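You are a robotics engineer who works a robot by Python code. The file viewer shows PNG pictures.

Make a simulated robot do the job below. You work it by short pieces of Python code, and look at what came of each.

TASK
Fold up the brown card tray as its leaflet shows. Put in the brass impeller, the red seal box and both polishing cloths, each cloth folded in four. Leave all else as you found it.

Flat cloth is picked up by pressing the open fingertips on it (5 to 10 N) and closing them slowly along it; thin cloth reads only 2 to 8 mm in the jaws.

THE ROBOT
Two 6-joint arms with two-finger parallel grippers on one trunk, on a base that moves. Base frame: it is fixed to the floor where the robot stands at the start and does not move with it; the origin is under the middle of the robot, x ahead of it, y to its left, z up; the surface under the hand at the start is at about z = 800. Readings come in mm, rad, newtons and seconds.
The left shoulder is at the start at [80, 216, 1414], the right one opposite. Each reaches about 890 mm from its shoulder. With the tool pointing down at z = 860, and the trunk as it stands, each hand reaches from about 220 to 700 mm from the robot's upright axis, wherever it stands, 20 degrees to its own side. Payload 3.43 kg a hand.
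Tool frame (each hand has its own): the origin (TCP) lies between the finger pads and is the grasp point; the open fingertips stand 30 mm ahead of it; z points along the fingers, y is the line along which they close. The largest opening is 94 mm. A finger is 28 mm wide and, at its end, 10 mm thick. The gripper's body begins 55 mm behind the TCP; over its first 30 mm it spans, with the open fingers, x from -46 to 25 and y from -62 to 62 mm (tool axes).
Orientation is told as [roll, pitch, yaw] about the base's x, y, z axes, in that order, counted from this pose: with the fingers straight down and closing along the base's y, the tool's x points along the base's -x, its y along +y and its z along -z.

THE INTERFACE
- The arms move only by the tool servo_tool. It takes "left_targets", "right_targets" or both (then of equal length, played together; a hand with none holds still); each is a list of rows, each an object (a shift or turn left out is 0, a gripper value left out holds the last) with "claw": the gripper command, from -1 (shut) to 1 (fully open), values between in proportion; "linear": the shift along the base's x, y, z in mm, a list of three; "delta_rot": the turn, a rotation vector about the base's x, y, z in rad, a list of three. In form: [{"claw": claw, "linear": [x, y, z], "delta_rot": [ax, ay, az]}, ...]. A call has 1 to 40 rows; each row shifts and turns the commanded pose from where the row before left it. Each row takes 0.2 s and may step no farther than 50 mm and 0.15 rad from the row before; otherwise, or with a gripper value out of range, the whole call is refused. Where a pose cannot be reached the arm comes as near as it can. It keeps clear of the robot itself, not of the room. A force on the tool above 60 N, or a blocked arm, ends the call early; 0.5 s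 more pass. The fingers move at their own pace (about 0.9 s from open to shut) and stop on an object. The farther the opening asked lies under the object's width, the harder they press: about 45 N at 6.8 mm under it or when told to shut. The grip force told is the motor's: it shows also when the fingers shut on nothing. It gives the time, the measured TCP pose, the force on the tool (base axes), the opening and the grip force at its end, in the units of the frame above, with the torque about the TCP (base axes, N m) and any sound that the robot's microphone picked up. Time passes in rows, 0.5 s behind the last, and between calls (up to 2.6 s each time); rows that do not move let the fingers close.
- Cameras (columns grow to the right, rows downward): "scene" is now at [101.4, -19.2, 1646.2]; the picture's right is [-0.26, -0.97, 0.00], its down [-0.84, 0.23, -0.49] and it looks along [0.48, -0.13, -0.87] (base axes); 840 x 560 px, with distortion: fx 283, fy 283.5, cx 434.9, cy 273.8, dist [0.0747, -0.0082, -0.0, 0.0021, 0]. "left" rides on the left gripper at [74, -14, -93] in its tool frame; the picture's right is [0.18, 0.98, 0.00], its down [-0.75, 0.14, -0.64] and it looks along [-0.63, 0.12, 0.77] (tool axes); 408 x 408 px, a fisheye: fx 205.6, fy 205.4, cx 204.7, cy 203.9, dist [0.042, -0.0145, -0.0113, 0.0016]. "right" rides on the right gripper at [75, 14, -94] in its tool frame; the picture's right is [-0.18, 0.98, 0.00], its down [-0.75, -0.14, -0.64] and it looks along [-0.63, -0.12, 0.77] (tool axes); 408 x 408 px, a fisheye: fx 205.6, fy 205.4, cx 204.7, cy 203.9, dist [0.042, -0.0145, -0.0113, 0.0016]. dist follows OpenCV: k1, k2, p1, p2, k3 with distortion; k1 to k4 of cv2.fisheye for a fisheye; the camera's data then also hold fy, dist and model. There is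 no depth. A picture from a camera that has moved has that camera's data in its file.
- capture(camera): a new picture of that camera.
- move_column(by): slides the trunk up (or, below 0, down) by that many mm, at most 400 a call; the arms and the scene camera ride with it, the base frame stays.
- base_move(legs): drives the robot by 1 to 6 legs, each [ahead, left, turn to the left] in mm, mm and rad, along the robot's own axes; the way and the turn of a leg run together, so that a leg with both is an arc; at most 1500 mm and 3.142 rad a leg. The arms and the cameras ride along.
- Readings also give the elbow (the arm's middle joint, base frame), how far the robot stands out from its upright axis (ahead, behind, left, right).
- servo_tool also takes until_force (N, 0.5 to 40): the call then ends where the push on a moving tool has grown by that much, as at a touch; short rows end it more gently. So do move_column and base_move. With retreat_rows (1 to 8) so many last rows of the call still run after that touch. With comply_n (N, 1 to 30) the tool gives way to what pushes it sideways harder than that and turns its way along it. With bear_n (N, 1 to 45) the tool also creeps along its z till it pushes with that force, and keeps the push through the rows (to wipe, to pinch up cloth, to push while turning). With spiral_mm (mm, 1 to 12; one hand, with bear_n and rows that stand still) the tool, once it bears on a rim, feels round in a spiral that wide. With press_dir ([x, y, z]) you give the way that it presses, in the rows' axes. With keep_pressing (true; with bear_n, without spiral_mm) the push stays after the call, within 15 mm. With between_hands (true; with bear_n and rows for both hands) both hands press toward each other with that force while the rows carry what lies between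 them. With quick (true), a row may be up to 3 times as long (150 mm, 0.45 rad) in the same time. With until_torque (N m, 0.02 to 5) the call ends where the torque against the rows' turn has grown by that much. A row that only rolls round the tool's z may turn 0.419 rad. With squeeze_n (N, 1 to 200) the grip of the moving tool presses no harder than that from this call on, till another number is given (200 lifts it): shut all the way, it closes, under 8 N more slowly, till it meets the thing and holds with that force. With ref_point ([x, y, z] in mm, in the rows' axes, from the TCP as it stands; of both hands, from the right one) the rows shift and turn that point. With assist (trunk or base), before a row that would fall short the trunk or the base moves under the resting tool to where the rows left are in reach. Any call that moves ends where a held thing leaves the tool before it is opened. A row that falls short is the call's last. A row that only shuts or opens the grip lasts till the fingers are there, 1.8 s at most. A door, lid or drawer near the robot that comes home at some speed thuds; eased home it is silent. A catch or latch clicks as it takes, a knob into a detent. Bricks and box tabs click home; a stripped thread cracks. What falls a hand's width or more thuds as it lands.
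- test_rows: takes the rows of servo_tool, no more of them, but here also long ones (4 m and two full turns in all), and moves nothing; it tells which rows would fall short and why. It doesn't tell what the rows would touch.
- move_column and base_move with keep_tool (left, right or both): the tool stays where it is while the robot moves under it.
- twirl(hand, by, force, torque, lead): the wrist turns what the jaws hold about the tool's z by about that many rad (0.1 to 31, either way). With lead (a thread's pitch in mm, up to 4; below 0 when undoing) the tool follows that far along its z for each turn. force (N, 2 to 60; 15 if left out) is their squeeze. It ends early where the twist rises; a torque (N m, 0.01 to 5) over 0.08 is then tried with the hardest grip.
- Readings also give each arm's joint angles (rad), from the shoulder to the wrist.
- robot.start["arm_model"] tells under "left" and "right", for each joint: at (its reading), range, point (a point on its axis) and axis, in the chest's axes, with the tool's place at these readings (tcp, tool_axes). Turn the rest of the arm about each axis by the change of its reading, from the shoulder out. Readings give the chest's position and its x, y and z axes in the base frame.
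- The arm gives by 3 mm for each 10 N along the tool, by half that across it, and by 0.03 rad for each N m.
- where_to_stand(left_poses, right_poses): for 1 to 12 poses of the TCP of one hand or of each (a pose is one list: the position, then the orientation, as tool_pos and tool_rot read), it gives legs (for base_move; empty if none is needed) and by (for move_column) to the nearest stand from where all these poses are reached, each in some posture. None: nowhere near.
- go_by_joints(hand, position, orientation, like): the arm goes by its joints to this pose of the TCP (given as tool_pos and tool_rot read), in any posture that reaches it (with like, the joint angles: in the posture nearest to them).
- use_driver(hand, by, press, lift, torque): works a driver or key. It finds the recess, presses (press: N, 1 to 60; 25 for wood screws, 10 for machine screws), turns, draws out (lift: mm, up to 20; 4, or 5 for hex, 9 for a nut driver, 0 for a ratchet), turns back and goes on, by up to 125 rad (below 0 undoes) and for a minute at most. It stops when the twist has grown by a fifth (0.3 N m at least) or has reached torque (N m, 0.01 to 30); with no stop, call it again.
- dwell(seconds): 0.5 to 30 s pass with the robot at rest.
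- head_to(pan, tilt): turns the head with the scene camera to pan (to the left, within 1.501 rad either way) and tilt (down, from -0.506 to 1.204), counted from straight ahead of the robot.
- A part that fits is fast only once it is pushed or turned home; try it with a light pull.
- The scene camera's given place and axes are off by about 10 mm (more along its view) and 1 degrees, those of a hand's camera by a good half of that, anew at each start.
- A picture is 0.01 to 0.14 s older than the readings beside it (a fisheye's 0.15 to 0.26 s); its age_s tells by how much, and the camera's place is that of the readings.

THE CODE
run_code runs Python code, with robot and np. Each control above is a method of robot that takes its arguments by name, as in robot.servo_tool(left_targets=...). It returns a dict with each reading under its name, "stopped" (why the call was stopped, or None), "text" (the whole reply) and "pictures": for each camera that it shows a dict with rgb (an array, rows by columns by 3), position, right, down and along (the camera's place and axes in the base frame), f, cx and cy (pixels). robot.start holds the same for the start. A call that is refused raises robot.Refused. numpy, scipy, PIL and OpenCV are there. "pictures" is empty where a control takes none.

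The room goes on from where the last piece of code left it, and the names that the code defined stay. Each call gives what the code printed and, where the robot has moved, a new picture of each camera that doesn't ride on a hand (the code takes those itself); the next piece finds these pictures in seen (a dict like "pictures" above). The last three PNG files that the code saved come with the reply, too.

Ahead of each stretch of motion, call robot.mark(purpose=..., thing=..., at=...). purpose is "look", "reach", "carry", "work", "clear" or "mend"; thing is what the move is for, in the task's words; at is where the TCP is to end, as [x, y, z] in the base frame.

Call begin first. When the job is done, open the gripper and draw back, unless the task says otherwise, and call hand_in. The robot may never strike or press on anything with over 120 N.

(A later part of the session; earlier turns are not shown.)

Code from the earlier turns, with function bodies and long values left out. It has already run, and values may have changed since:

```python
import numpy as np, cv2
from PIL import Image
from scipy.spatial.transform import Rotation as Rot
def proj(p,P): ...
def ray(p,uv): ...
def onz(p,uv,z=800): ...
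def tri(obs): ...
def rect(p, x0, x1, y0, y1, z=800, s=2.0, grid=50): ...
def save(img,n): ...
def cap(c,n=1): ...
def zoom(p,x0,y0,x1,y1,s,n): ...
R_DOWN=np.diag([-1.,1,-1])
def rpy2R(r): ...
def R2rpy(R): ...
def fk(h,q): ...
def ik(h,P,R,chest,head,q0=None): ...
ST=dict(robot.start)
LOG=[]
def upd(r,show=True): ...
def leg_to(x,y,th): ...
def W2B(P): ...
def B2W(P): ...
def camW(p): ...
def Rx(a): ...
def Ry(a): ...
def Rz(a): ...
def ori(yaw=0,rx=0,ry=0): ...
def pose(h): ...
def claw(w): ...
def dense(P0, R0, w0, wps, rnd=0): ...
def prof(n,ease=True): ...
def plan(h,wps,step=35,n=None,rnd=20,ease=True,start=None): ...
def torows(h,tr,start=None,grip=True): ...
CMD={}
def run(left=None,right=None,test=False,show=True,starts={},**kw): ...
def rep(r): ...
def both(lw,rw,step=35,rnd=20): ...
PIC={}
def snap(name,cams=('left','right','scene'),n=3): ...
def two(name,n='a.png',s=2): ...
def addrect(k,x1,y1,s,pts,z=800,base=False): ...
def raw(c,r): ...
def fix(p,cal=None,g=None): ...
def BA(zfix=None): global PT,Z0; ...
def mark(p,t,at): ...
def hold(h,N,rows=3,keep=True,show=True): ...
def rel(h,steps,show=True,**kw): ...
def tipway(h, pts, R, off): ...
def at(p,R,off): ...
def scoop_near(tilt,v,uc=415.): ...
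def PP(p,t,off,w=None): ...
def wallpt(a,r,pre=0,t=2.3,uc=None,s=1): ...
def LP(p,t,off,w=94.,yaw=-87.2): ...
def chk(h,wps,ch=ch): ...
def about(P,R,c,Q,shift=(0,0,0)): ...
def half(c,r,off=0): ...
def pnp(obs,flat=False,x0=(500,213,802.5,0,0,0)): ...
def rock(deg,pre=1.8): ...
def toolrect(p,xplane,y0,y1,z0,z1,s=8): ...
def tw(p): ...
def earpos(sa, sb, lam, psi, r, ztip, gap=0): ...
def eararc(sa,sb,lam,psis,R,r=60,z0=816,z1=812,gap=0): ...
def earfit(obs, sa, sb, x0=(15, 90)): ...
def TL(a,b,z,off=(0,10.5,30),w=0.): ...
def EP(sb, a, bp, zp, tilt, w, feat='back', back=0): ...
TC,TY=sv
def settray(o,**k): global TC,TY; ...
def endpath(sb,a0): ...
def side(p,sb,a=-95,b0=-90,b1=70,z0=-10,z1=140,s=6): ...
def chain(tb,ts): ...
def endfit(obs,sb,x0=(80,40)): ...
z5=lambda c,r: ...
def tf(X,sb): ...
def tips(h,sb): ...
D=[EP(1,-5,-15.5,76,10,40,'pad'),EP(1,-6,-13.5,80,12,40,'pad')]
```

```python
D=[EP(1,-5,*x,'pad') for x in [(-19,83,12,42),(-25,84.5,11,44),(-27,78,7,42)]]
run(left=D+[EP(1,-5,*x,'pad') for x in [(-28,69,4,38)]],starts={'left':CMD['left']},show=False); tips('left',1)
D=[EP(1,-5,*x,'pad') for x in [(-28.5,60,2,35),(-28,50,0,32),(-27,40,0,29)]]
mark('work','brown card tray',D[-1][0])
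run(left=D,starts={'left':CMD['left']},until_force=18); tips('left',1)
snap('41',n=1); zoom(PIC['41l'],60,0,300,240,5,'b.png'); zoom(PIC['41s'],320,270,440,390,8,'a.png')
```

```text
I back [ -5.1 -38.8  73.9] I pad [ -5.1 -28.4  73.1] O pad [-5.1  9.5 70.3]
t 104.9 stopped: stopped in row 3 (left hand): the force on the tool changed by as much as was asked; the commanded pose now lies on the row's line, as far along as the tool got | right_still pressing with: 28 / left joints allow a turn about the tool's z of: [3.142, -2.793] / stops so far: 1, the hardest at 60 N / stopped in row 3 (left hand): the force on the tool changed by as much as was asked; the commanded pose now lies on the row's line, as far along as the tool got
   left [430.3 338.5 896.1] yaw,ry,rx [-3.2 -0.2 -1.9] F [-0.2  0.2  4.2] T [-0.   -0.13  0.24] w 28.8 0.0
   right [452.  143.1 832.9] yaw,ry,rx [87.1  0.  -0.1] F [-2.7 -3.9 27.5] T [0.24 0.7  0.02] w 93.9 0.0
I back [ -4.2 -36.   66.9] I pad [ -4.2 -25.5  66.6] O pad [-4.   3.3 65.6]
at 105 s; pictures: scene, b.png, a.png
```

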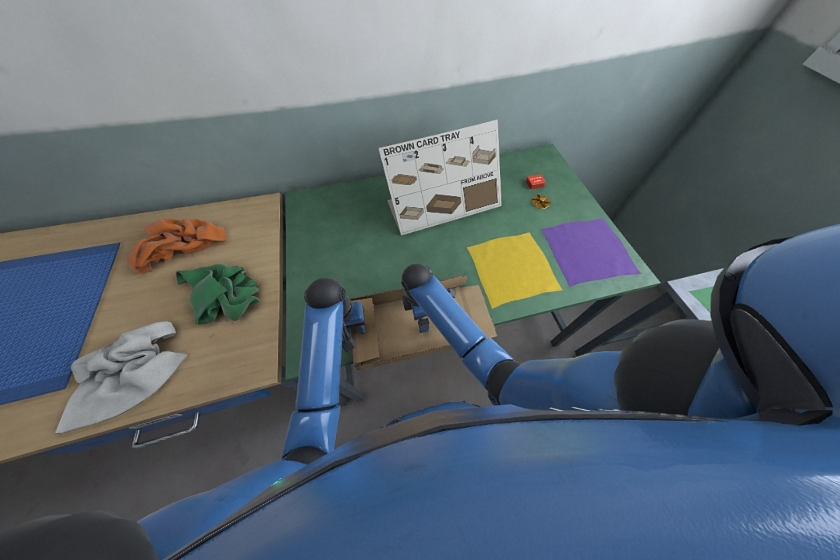

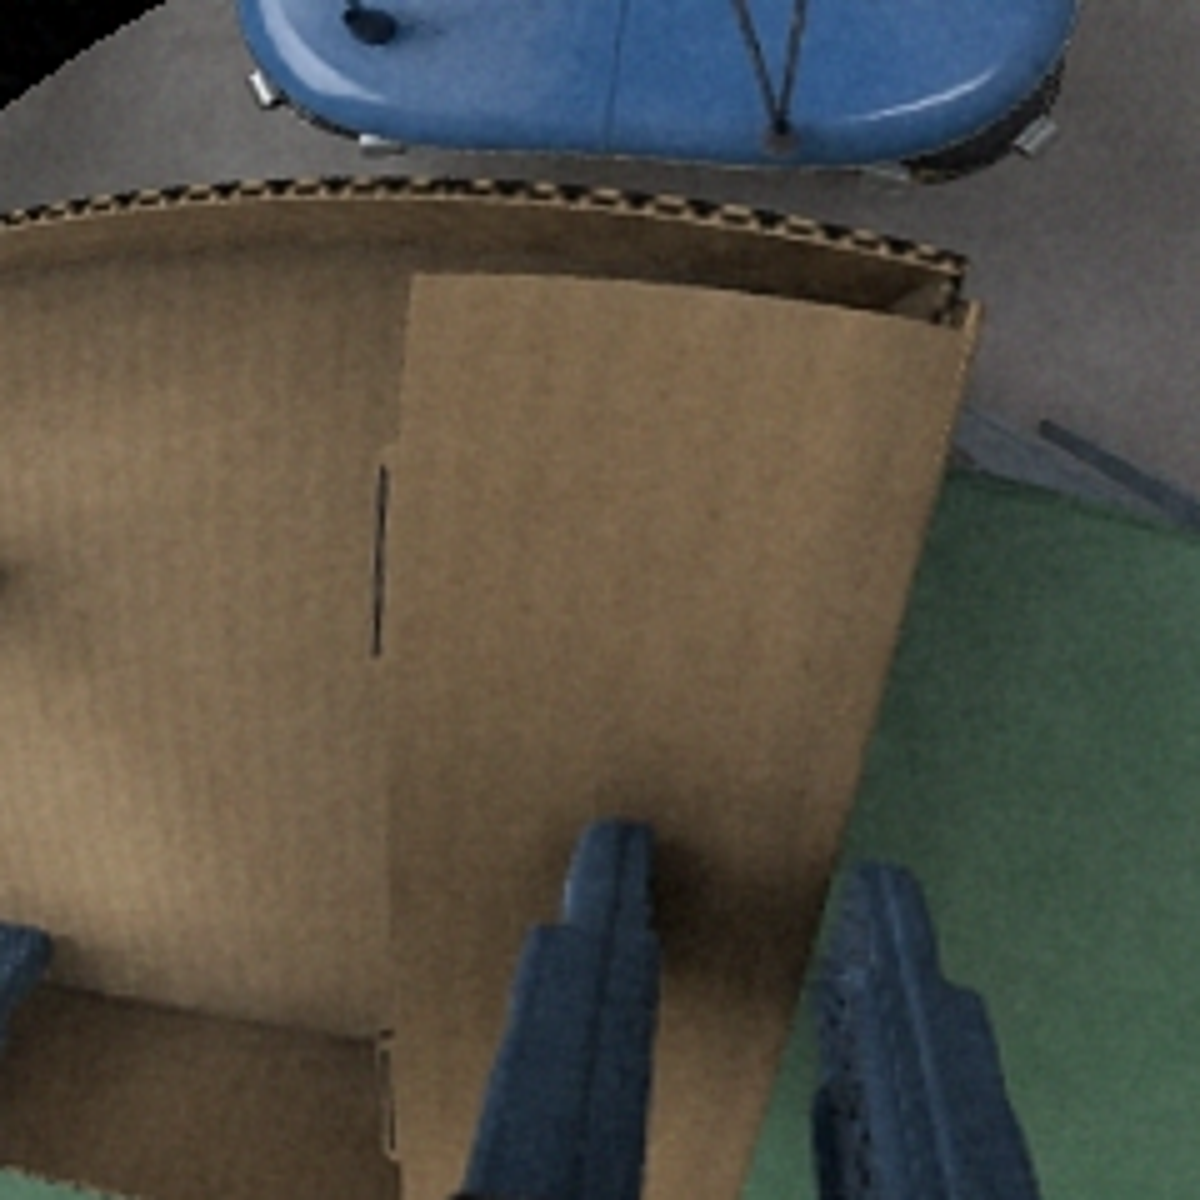

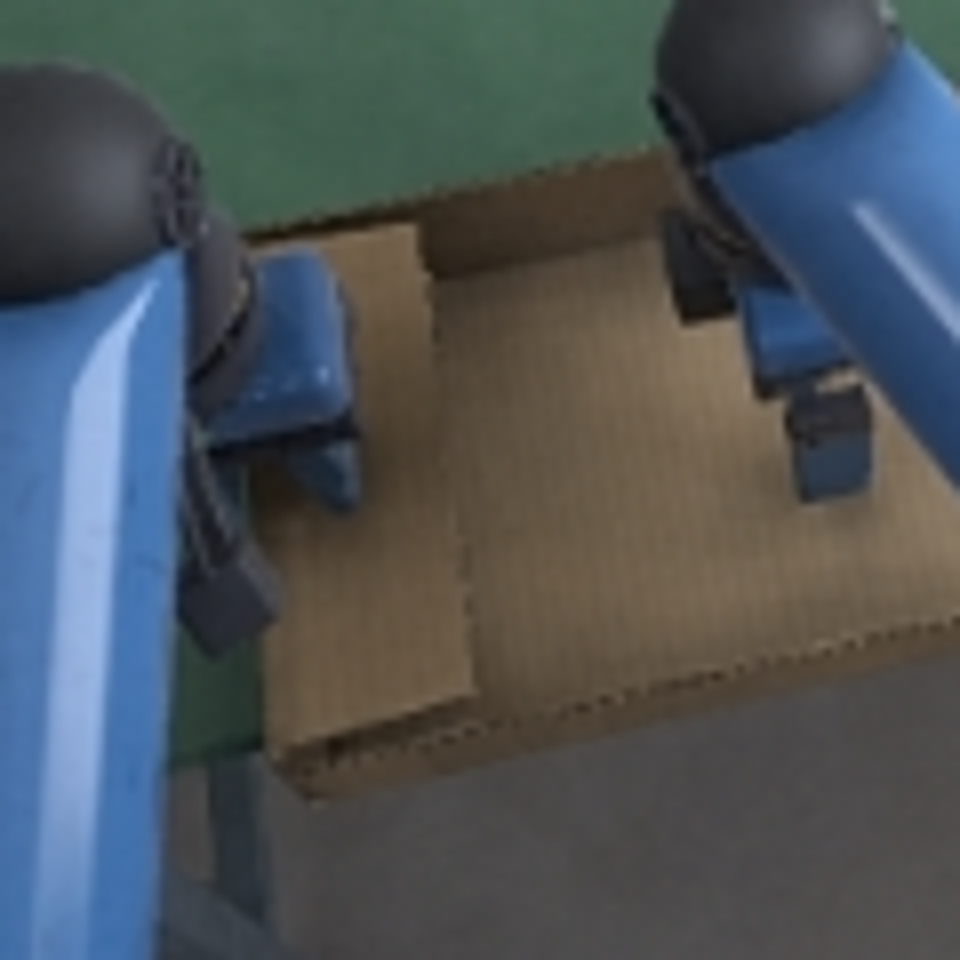

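```python
z5b=lambda c,r:np.array([60+(c+.5)/5-.5,(r+.5)/5-.5])
snap('41',('left',),n=4)
endfit([('41l',1,-98,z5b(975,300)),('41l',3,-91.5,z5b(412,276))],1,(92,95))
earfit([('41l',(0,62),z5b(962,265))],-1,1,(5,100))
zoom(PIC['41l'],200,30,280,110,12,'a.png')
```

```text
outer 89.3 spine 91.7 rms 1.16 [[0.0, 1.3], [0.8, 65.3], [-3.2, 69.3], [-65.7, 68.2]]
lean,ear [  3.31 100.  ] rms 0.17 tip [426.23 331.23 808.73]
at 105 s; pictures: a.png
```

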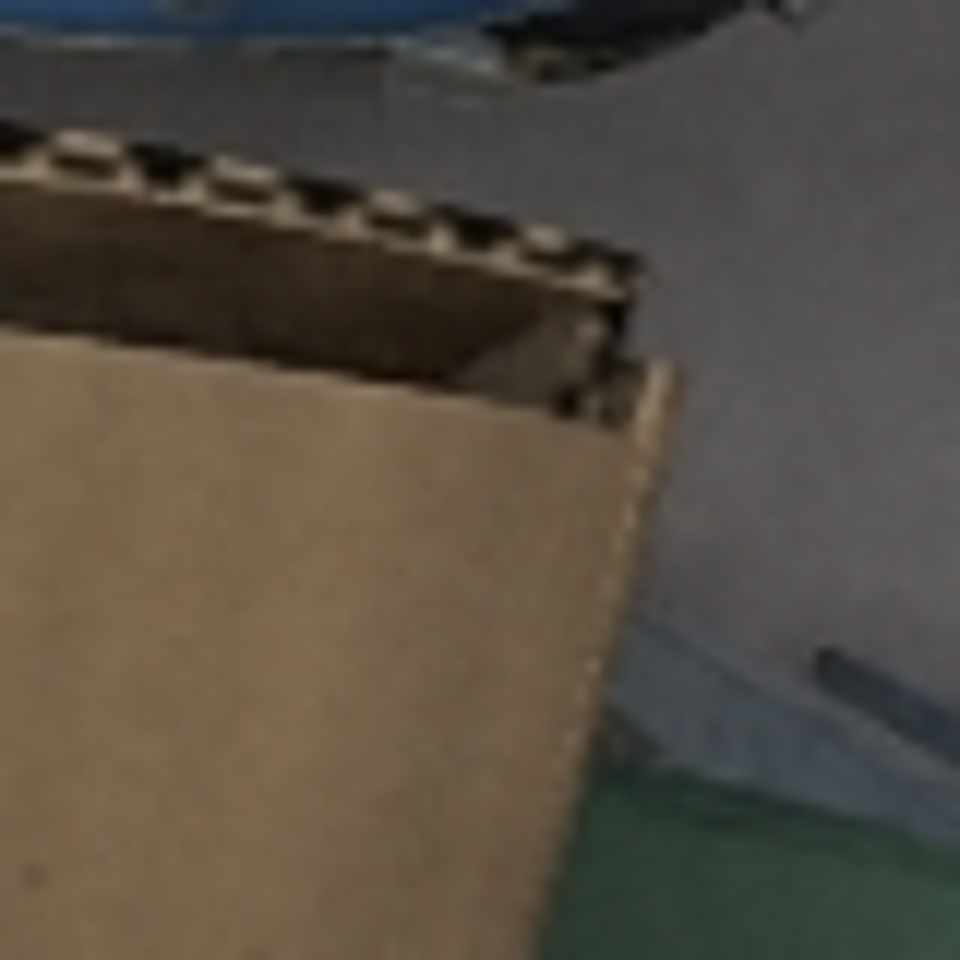

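```python
import inspect
snap('e1'); two('e1','a.png'); 
zoom(PIC['e1s'],150,150,650,560,2.4,'b.png')
tips('left',1)
for h in ('left','right'):
    P,R=pose(h); print(h,P.round(1),Rot.from_matrix(R@R_DOWN.T).as_euler('zyx',degrees=True).round(1),ST[h+'_width'],B2W(ST[h+'_wrist_force']).round(1),B2W(ST[h+'_torque']).round(2))
print(TC,TY)
```

```text
I back [ -4.2 -36.   66.9] I pad [ -4.2 -25.5  66.6] O pad [-4.   3.3 65.6]
left [430.3 338.5 896.1] [-3.2 -0.2 -1.9] 28.8 [-0.2  0.2  4.2] [-0.   -0.13  0.24]
right [452.  143.1 832.9] [87.1  0.  -0.1] 93.9 [-2.7 -3.9 27.5] [0.24 0.7  0.02]
[427.93 205.57 802.5 ] -2.8622448893565298
at 105 s; pictures: a.png, b.png
```

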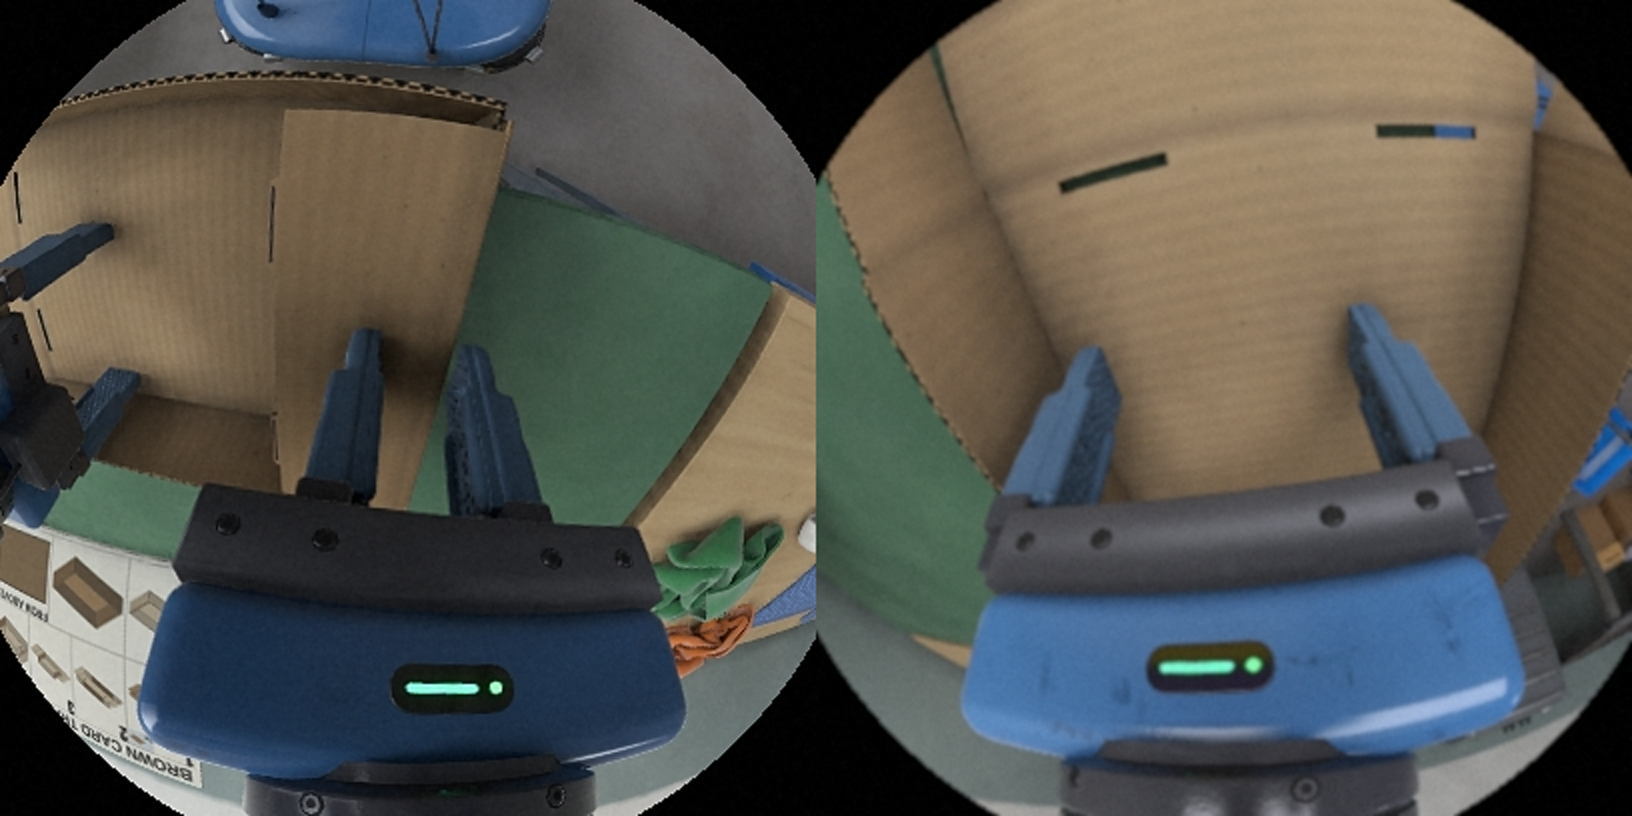

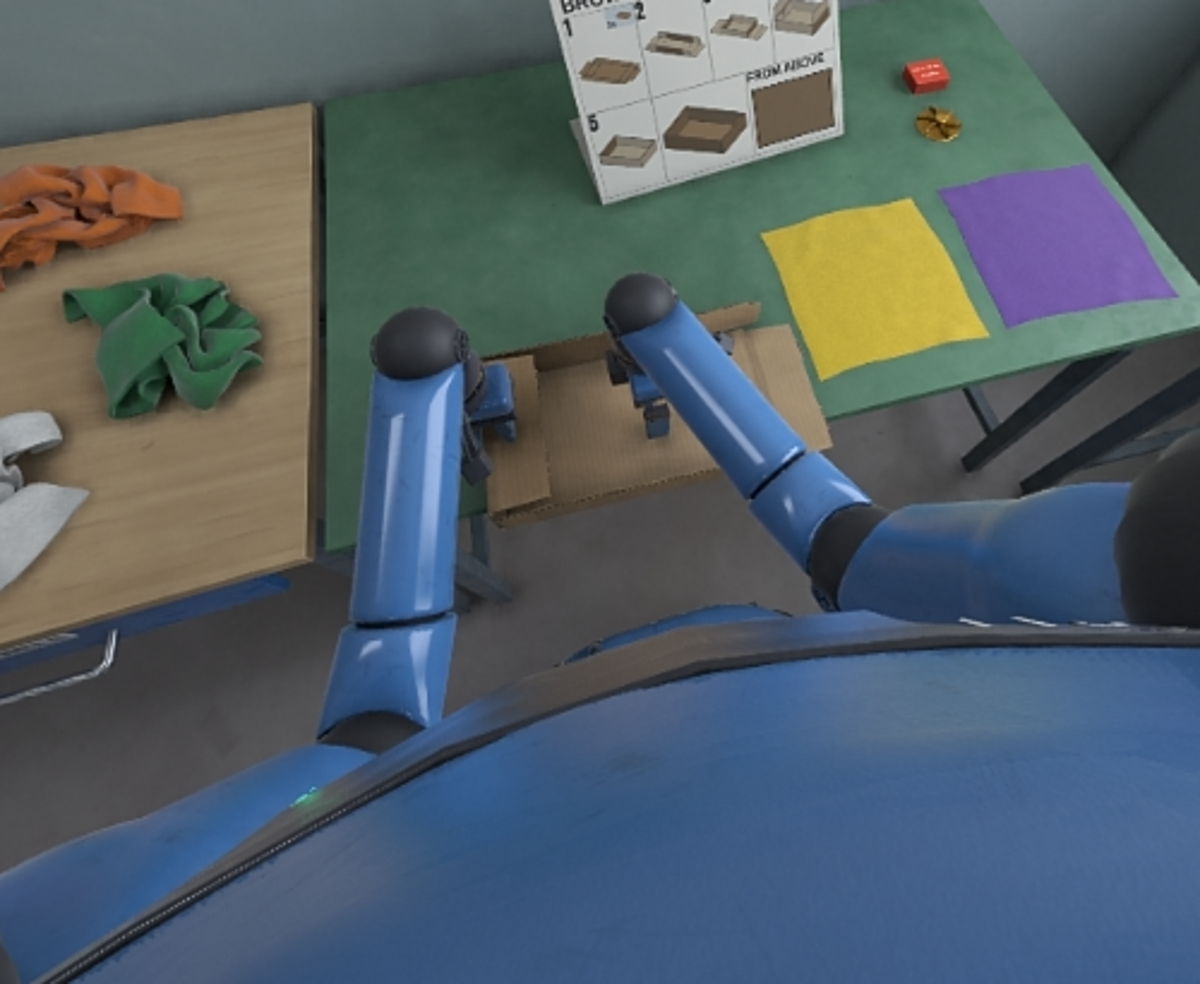

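```python
for L in LOG[-5:]:
    print(L.get('time'),L.get('stopped'),B2W(L['left_tool_pos']).round(1),B2W(L['left_wrist_force']).round(1),B2W(L['left_torque']).round(2),L['left_width'])
print(LOG[-1]['text'])
p=PIC['e1l']; zoom(p,120,20,280,130,8,'a.png'); zoom(p,130,130,290,270,7,'b.png')
zoom(PIC['e1s'],330,280,420,380,10,'c.png')
```

```text
100.3 None [430.7 356.6 896.1] [-5.5  3.2  4.1] [-0.35  0.    0.22] 55.1
101.3 None [431.5 351.6 899.8] [-6.4 -1.1 11.2] [-0.4  -0.15  0.05] 40.8
102.1 None [431.1 361.4 906.7] [2.4 0.9 1.7] [-0.2  -0.28  0.25] 40.5
103.5 None [429.4 341.5 901.6] [-2.7  0.1  8.4] [-0.41  0.04  0.16] 38.0
104.9 stopped in row 3 (left hand): the force on the tool changed by as much as was asked; the commanded pose now lies on the row's line, as far along as the tool got [430.3 338.5 896.1] [-0.2  0.2  4.2] [-0.   -0.13  0.24] 28.8
time: 104.9
left_tool_pos: [523.0, 162.1, 896.1]
left_tool_rot: [-0.033, -0.005, -0.421]
left_wrist_force: [-0.1, 0.2, 4.2]
left_torque: [-0.05, -0.12, 0.24]
left_width: 28.8
left_finger_force: 0.0
left_joint angles: [-0.229, 0.007, 0.0, 1.829, 0.033, -1.829, 0.183]
left_elbow: [266.0, 345.1, 1052.0]
right_tool_pos: [473.3, -28.1, 832.9]
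right_tool_rot: [0.0, 0.002, 1.154]
right_wrist_force: [-3.9, -2.7, 27.5]
right_still pressing with: 28
right_torque: [0.48, 0.57, 0.02]
right_width: 93.9
right_finger_force: 0.0
right_joint angles: [-0.384, 0.117, 0.0, 1.503, 0.0, -1.621, -1.138]
right_elbow: [157.0, -34.0, 1059.0]
left joints allow a turn about the tool's z of: [3.142, -2.793]
trunk travel left (down, up): [-746.0, 94.0]
robot x, y, heading: [77.1, 191.6, -0.365]
stands out: [510.0, 400.0, 380.0, 350.0]
chest position: [77.1, 195.8, 1414.0]
chest axes: [[0.9334, -0.3587, 0.0029], [0.3587, 0.9334, 0.0001], [-0.0027, 0.0009, 1.0]]
head pan, tilt: [-0.264, 1.054]
stops so far: 1, the hardest at 60 N
stopped in row 3 (left hand): the force on the tool changed by as much as was asked; the commanded pose now lies on the row's line, as far along as the tool got
at 105 s; pictures: a.png, b.png, c.png
```

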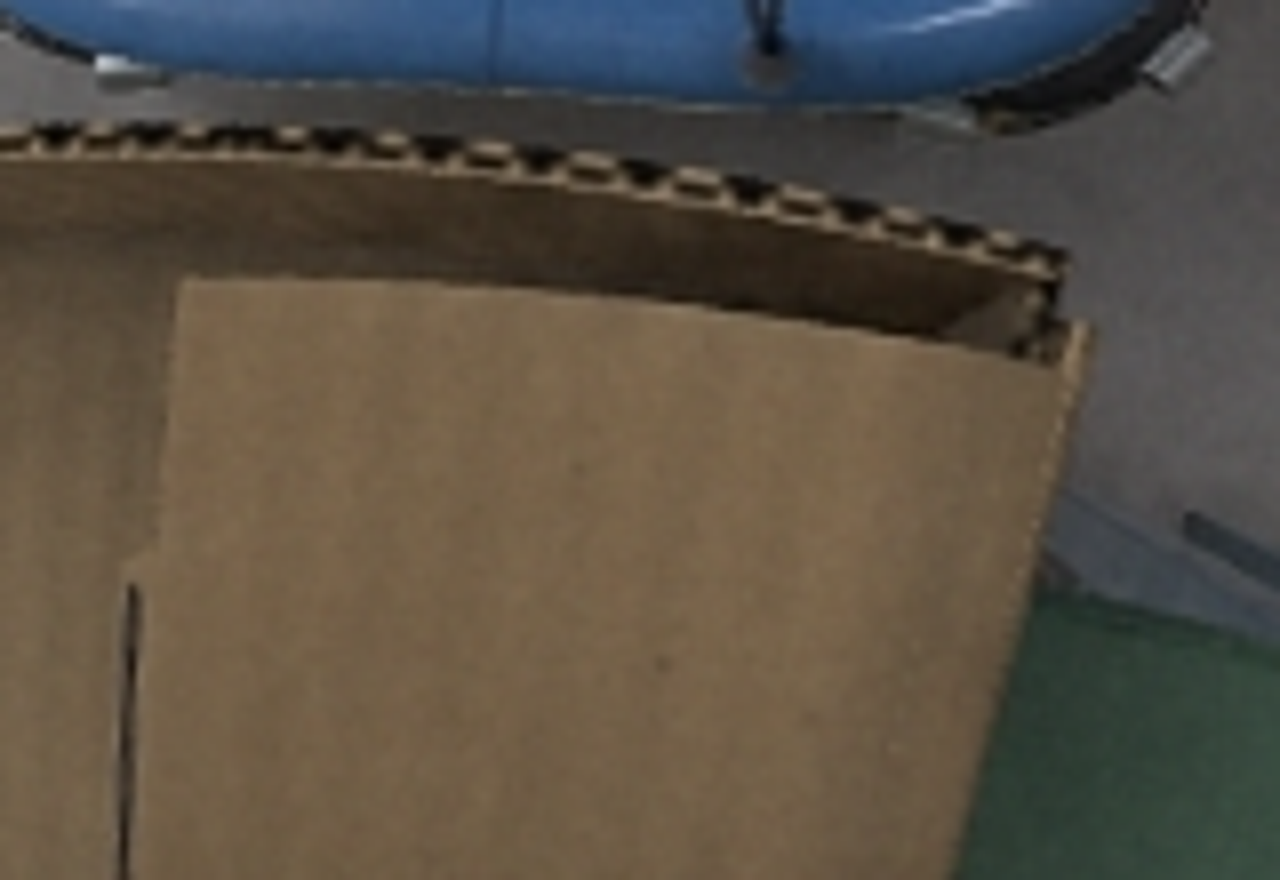

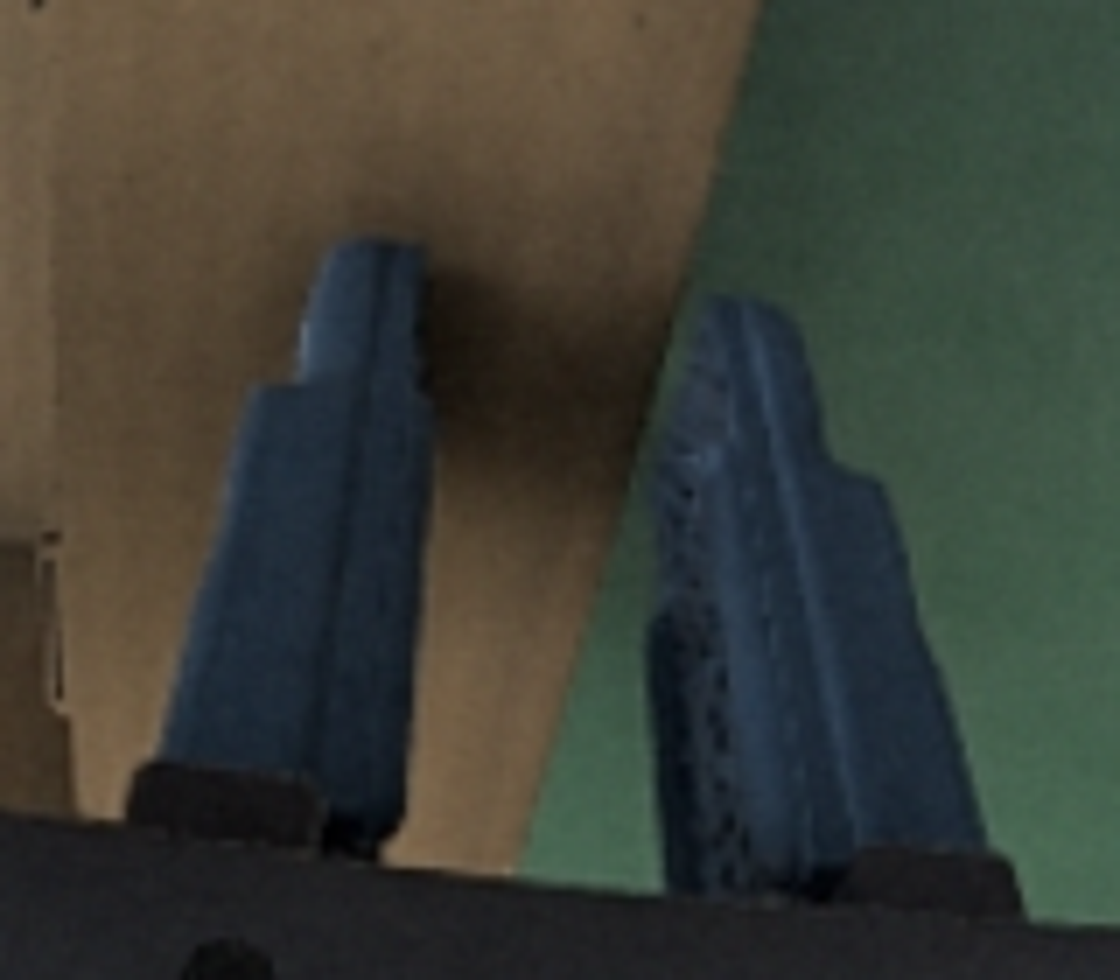

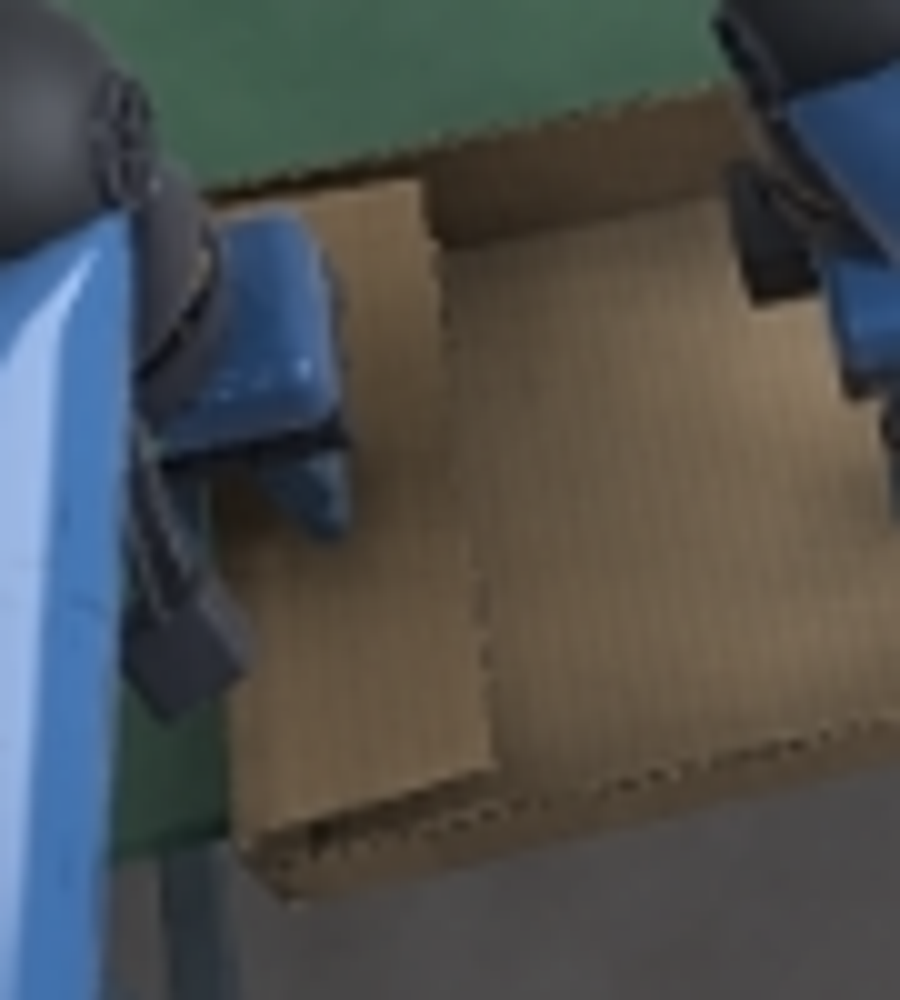

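```python
W1=[EP(1,-4,-29,67,0,38,'pad'),EP(1,-4,-29,60,0,39,'pad'),EP(1,-4,-28,50,0,38,'pad')]
mark('work','brown card tray: roll the left inner wall down',W1[-1][0])
tr=[W1[0],W1[0],W1[1],W1[2]]
print(run(left=tr,test=True))
r=run(left=tr,until_force=18); tips('left',1)
snap('e2'); two('e2')
```

```text
every row is in reach
t 107.3 stopped: None | right_still pressing with: 28 / left joints allow a turn about the tool's z of: [3.142, -2.793] / stops so far: 1, the hardest at 60 N
   left [431.3 339.7 882.4] yaw,ry,rx [-2.6 -0.1 -0.3] F [-0.7 -0.9  8.6] T [ 0.04 -0.22  0.34] w 38.9 0.0
   right [452.  143.1 832.9] yaw,ry,rx [87.1  0.  -0.1] F [-2.6 -4.  27.6] T [0.24 0.7  0.03] w 93.9 0.2
I back [ -3.1 -39.   52.6] I pad [ -3.2 -28.5  52.5] O pad [-3.3 10.4 52.3]
at 107 s; pictures: scene, a.png
```

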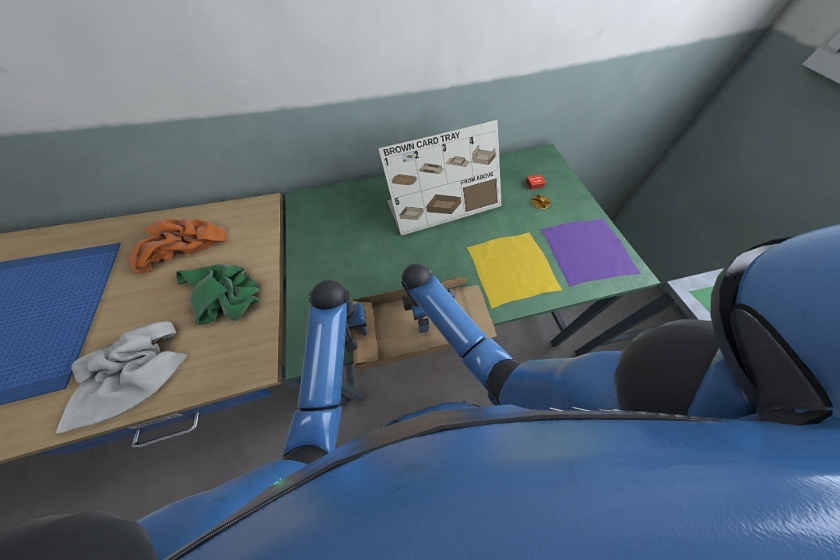

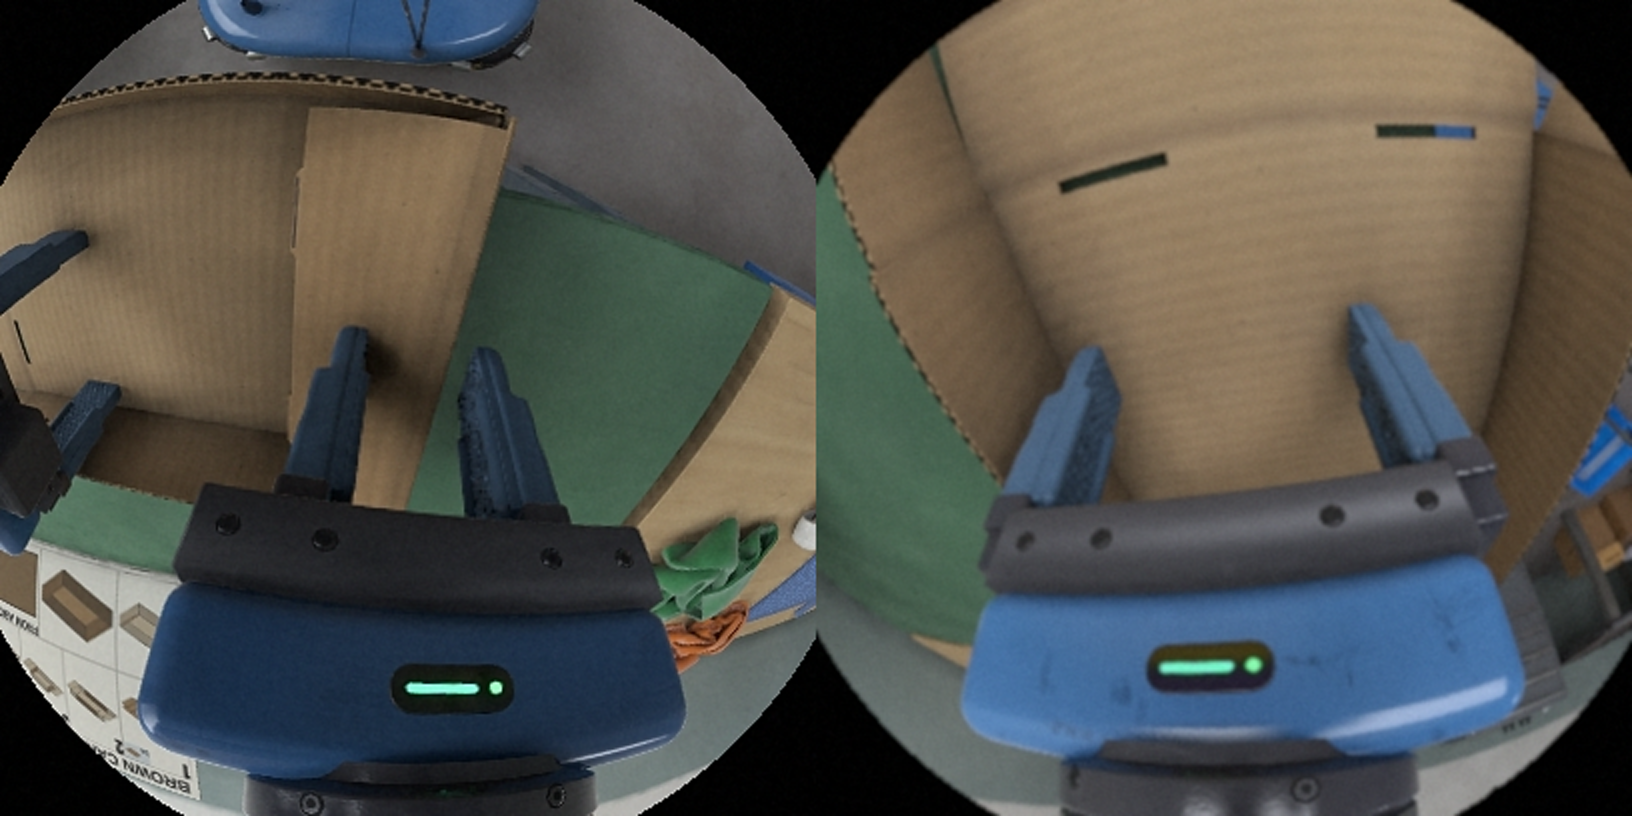

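```python
W1=[EP(1,-3,-26,41,0,33,'pad'),EP(1,-3,-22,33,0,27,'pad'),EP(1,-3,-17,27,0,21,'pad'),EP(1,-3,-13,24,0,17,'pad')]
mark('work','brown card tray: press the left inner wall home',W1[-1][0])
tr=W1
print(run(left=tr,test=True,starts={'left':CMD['left']}))
r=run(left=tr,starts={'left':CMD['left']},squeeze_n=30); tips('left',1)
snap('e3'); two('e3')
```

```text
every row is in reach
t 108.6 stopped: None | right_still pressing with: 28 / left joints allow a turn about the tool's z of: [3.142, -2.793] / stops so far: 1, the hardest at 60 N
   left [432.3 340.6 857.9] yaw,ry,rx [-2.8  0.1 -1.3] F [-2.2 -7.7 14.7] T [-0.59 -0.1   0.24] w 22.7 23.0
   right [452.  143.1 832.9] yaw,ry,rx [87.1  0.  -0. ] F [-2.6 -3.5 29.1] T [0.22 0.83 0.03] w 93.9 0.0
I back [ -2.3 -30.5  28.4] I pad [ -2.3 -20.   28.2] O pad [-2.3  2.7 27.6]
at 109 s; pictures: scene, a.png
```

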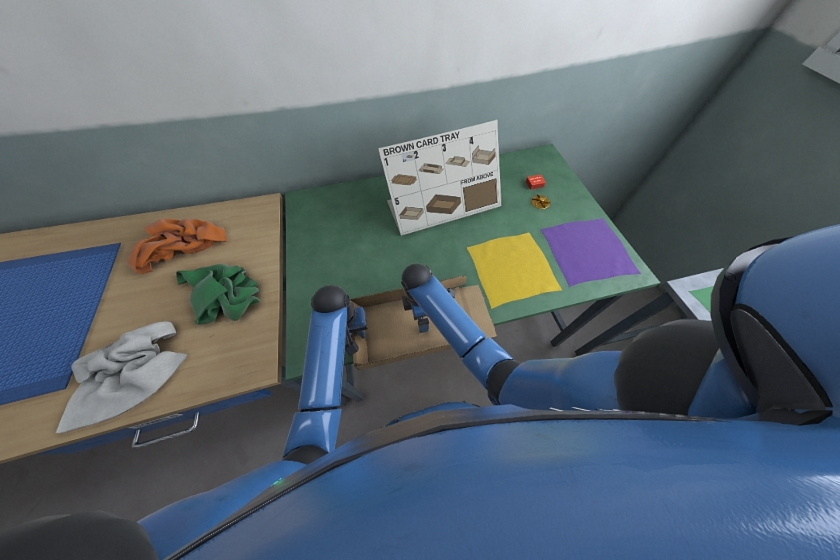

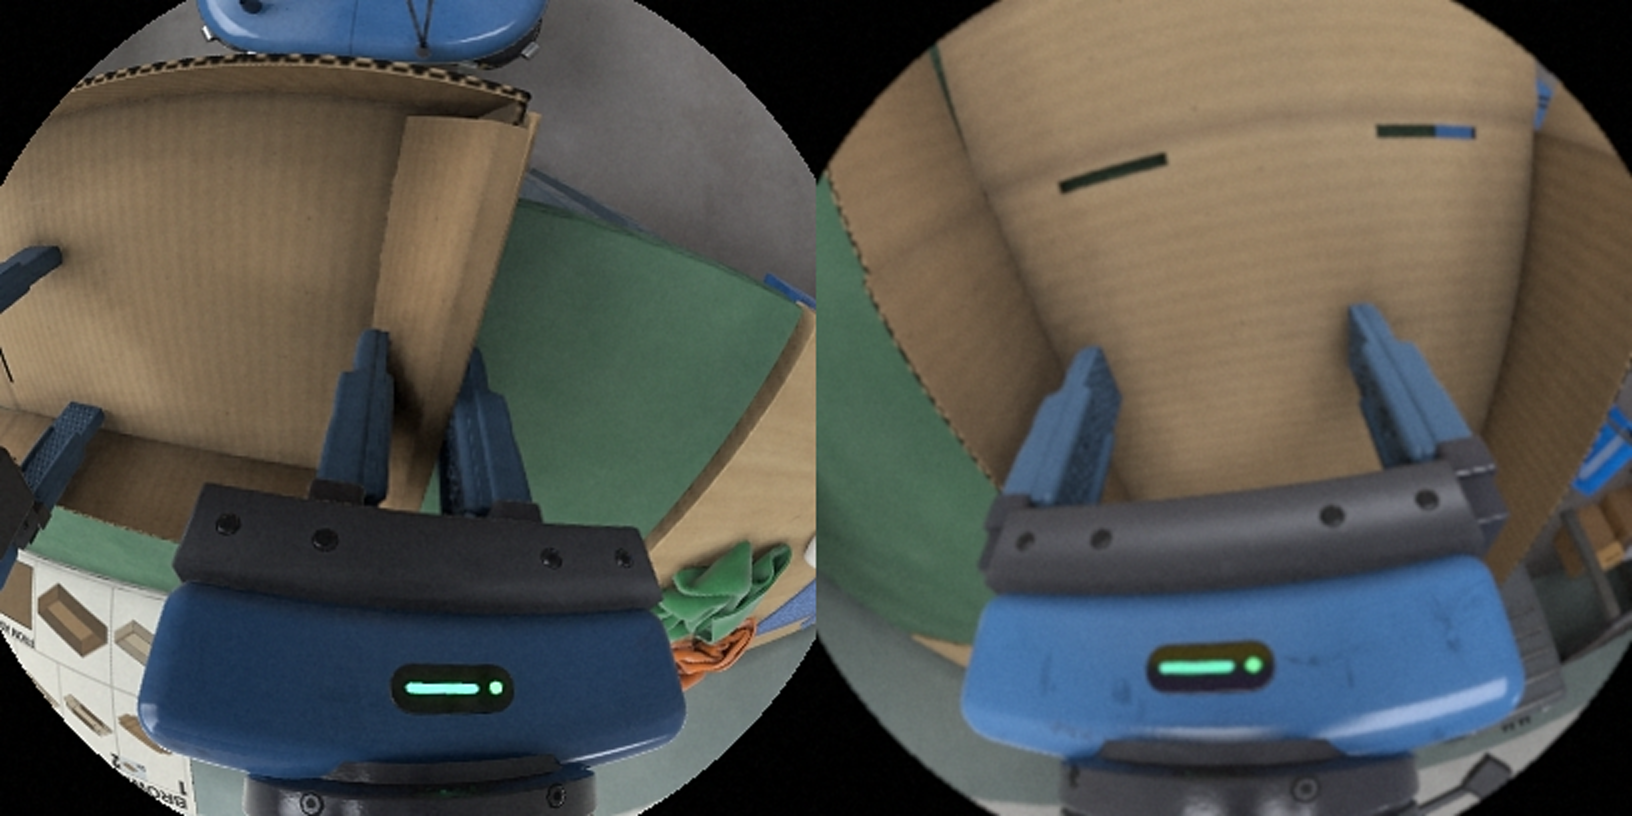

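```python
p=PIC['e3l']; zoom(p,170,30,290,200,7,'a.png')
q=fix(p)
for nm,uv in dict(corner=(203.5,58.3),).items():
    d=ray(q,uv); print(d)
def ov(p,pts,x0,y0,x1,y1,s,n,lines=()):
    im=np.array(Image.fromarray(p['rgb']).crop((x0,y0,x1,y1)).resize((int((x1-x0)*s),int((y1-y0)*s)),Image.BICUBIC))
    q=fix(p) if p['cam']!='scene' else p
    f=lambda X:((proj(q,X)+.5-[x0,y0])*s)
    for X in pts:
        u=f(np.array(X))[0]; cv2.circle(im,(int(u[0]),int(u[1])),4,(255,0,0),1)
    for A,B in lines:
        U=f(np.linspace(A,B,20)); cv2.polylines(im,[U.astype(np.int32)],False,(0,255,255),1)
    save(im,n)
L=[]
for th in (160,):
    c=chain(90,th)
    for i in (1,2,3):
        L.append((tw((-91.5,143+c[i][0],c[i][1]-2.5)),tw((91.5,143+c[i][0],c[i][1]-2.5))))
    L.append((tw((-91.5,143+c[2][0],c[2][1]-2.5)),tw((-91.5,143+c[3][0],c[3][1]-2.5))))
    print(np.array(c).round(1))
ov(p,[],170,30,290,200,7,'b.png',L)
```

```text
[[-0.   -0.04 -1.  ]]
[[  0.    1.3]
 [  0.   65.3]
 [ -5.6  66.3]
 [-27.    7.6]]
at 109 s; pictures: a.png, b.png
```

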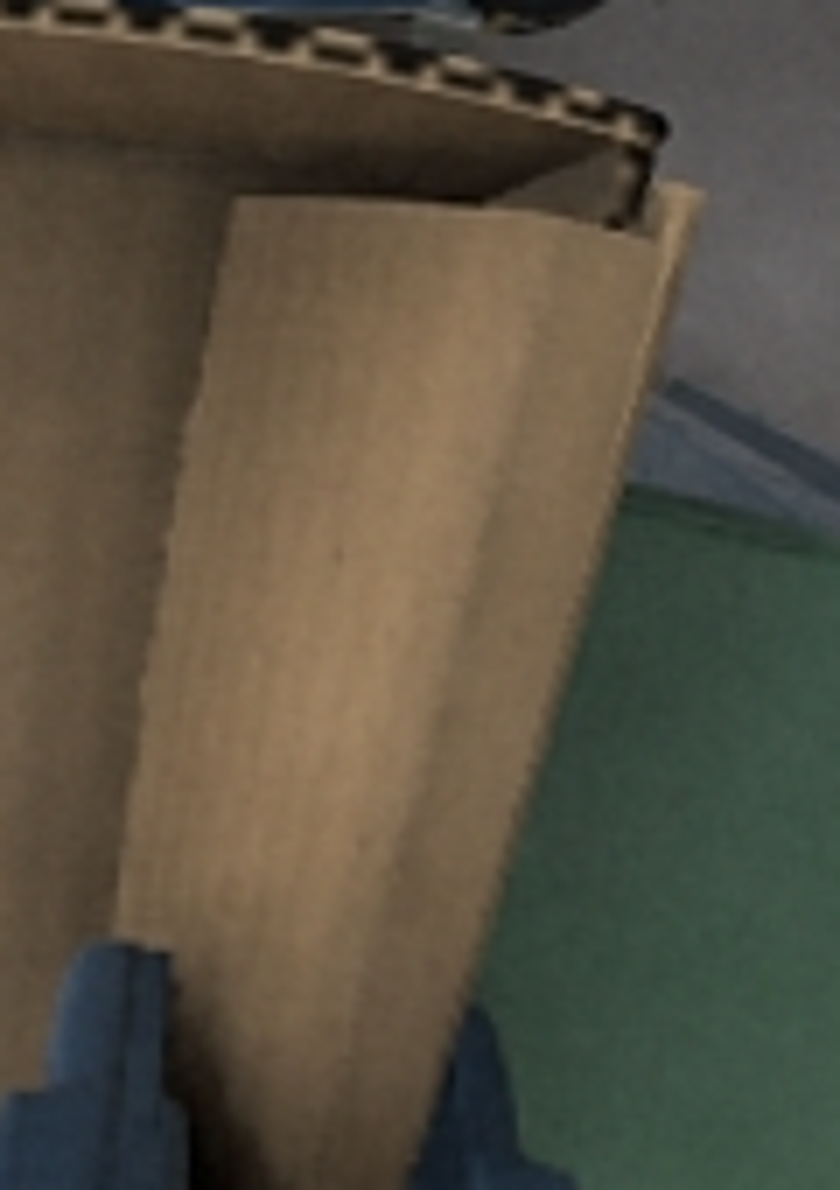

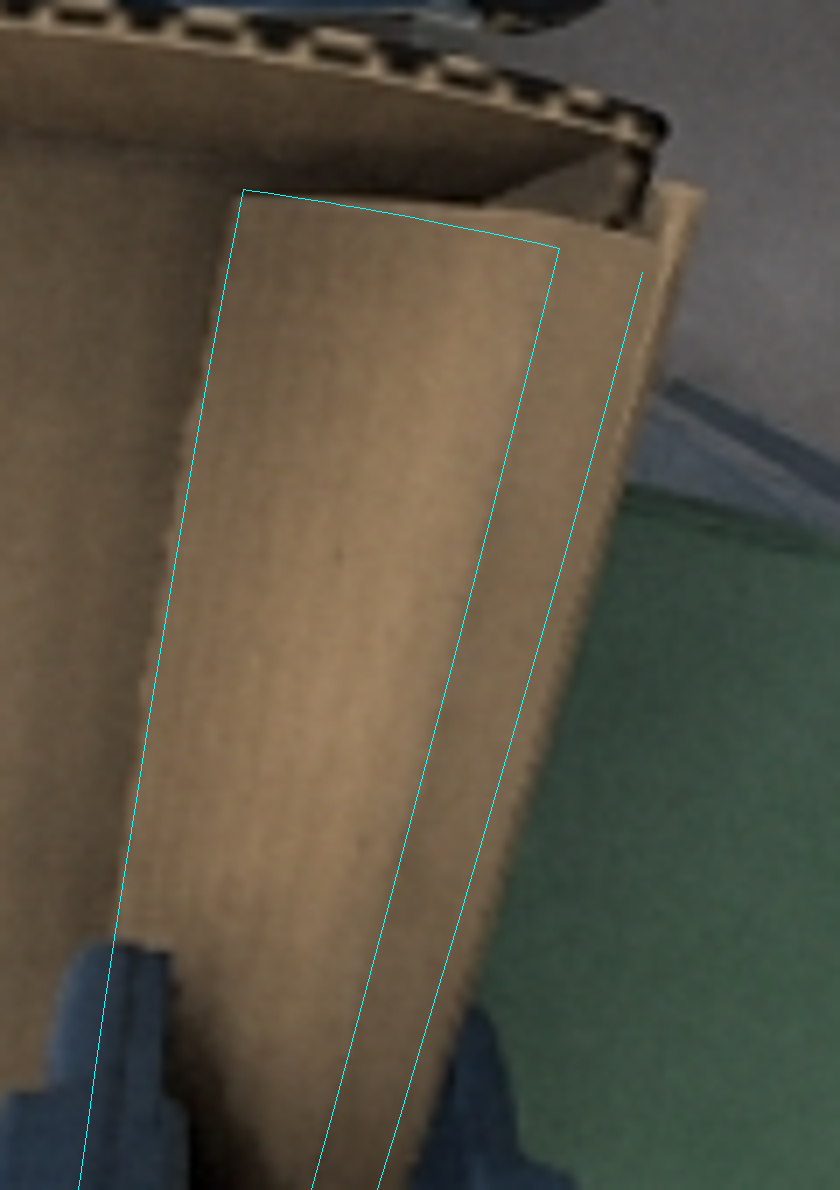

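```python
W1=[EP(1,-3,-3.5,27,0,0,'mid')]*4
r=run(left=W1,starts={'left':CMD['left']},squeeze_n=45); tips('left',1)
snap('e4'); two('e4')
```

```text
t 109.6 stopped: None | left_mean force: [-3.49, -4.62, 5.87] / right_mean force: [-4.81, -2.61, 28.71] / right_still pressing with: 28 / left joints allow a turn about the tool's z of: [3.142, -2.793] / stops so far: 1, the hardest at 60 N
   left [432.4 342.3 858.1] yaw,ry,rx [-2.8  0.3 -3. ] F [-1.5 -5.5  6. ] T [-1.52 -0.27  0.38] w 18.8 40.1
   right [452.  143.1 832.9] yaw,ry,rx [87.1  0.  -0.1] F [-3.2 -3.9 27.6] T [0.23 0.7  0.03] w 93.9 0.2
I back [ -2.4 -27.6  29.2] I pad [ -2.4 -17.1  28.6] O pad [-2.4  1.6 27.7]
at 110 s; pictures: scene, a.png
```

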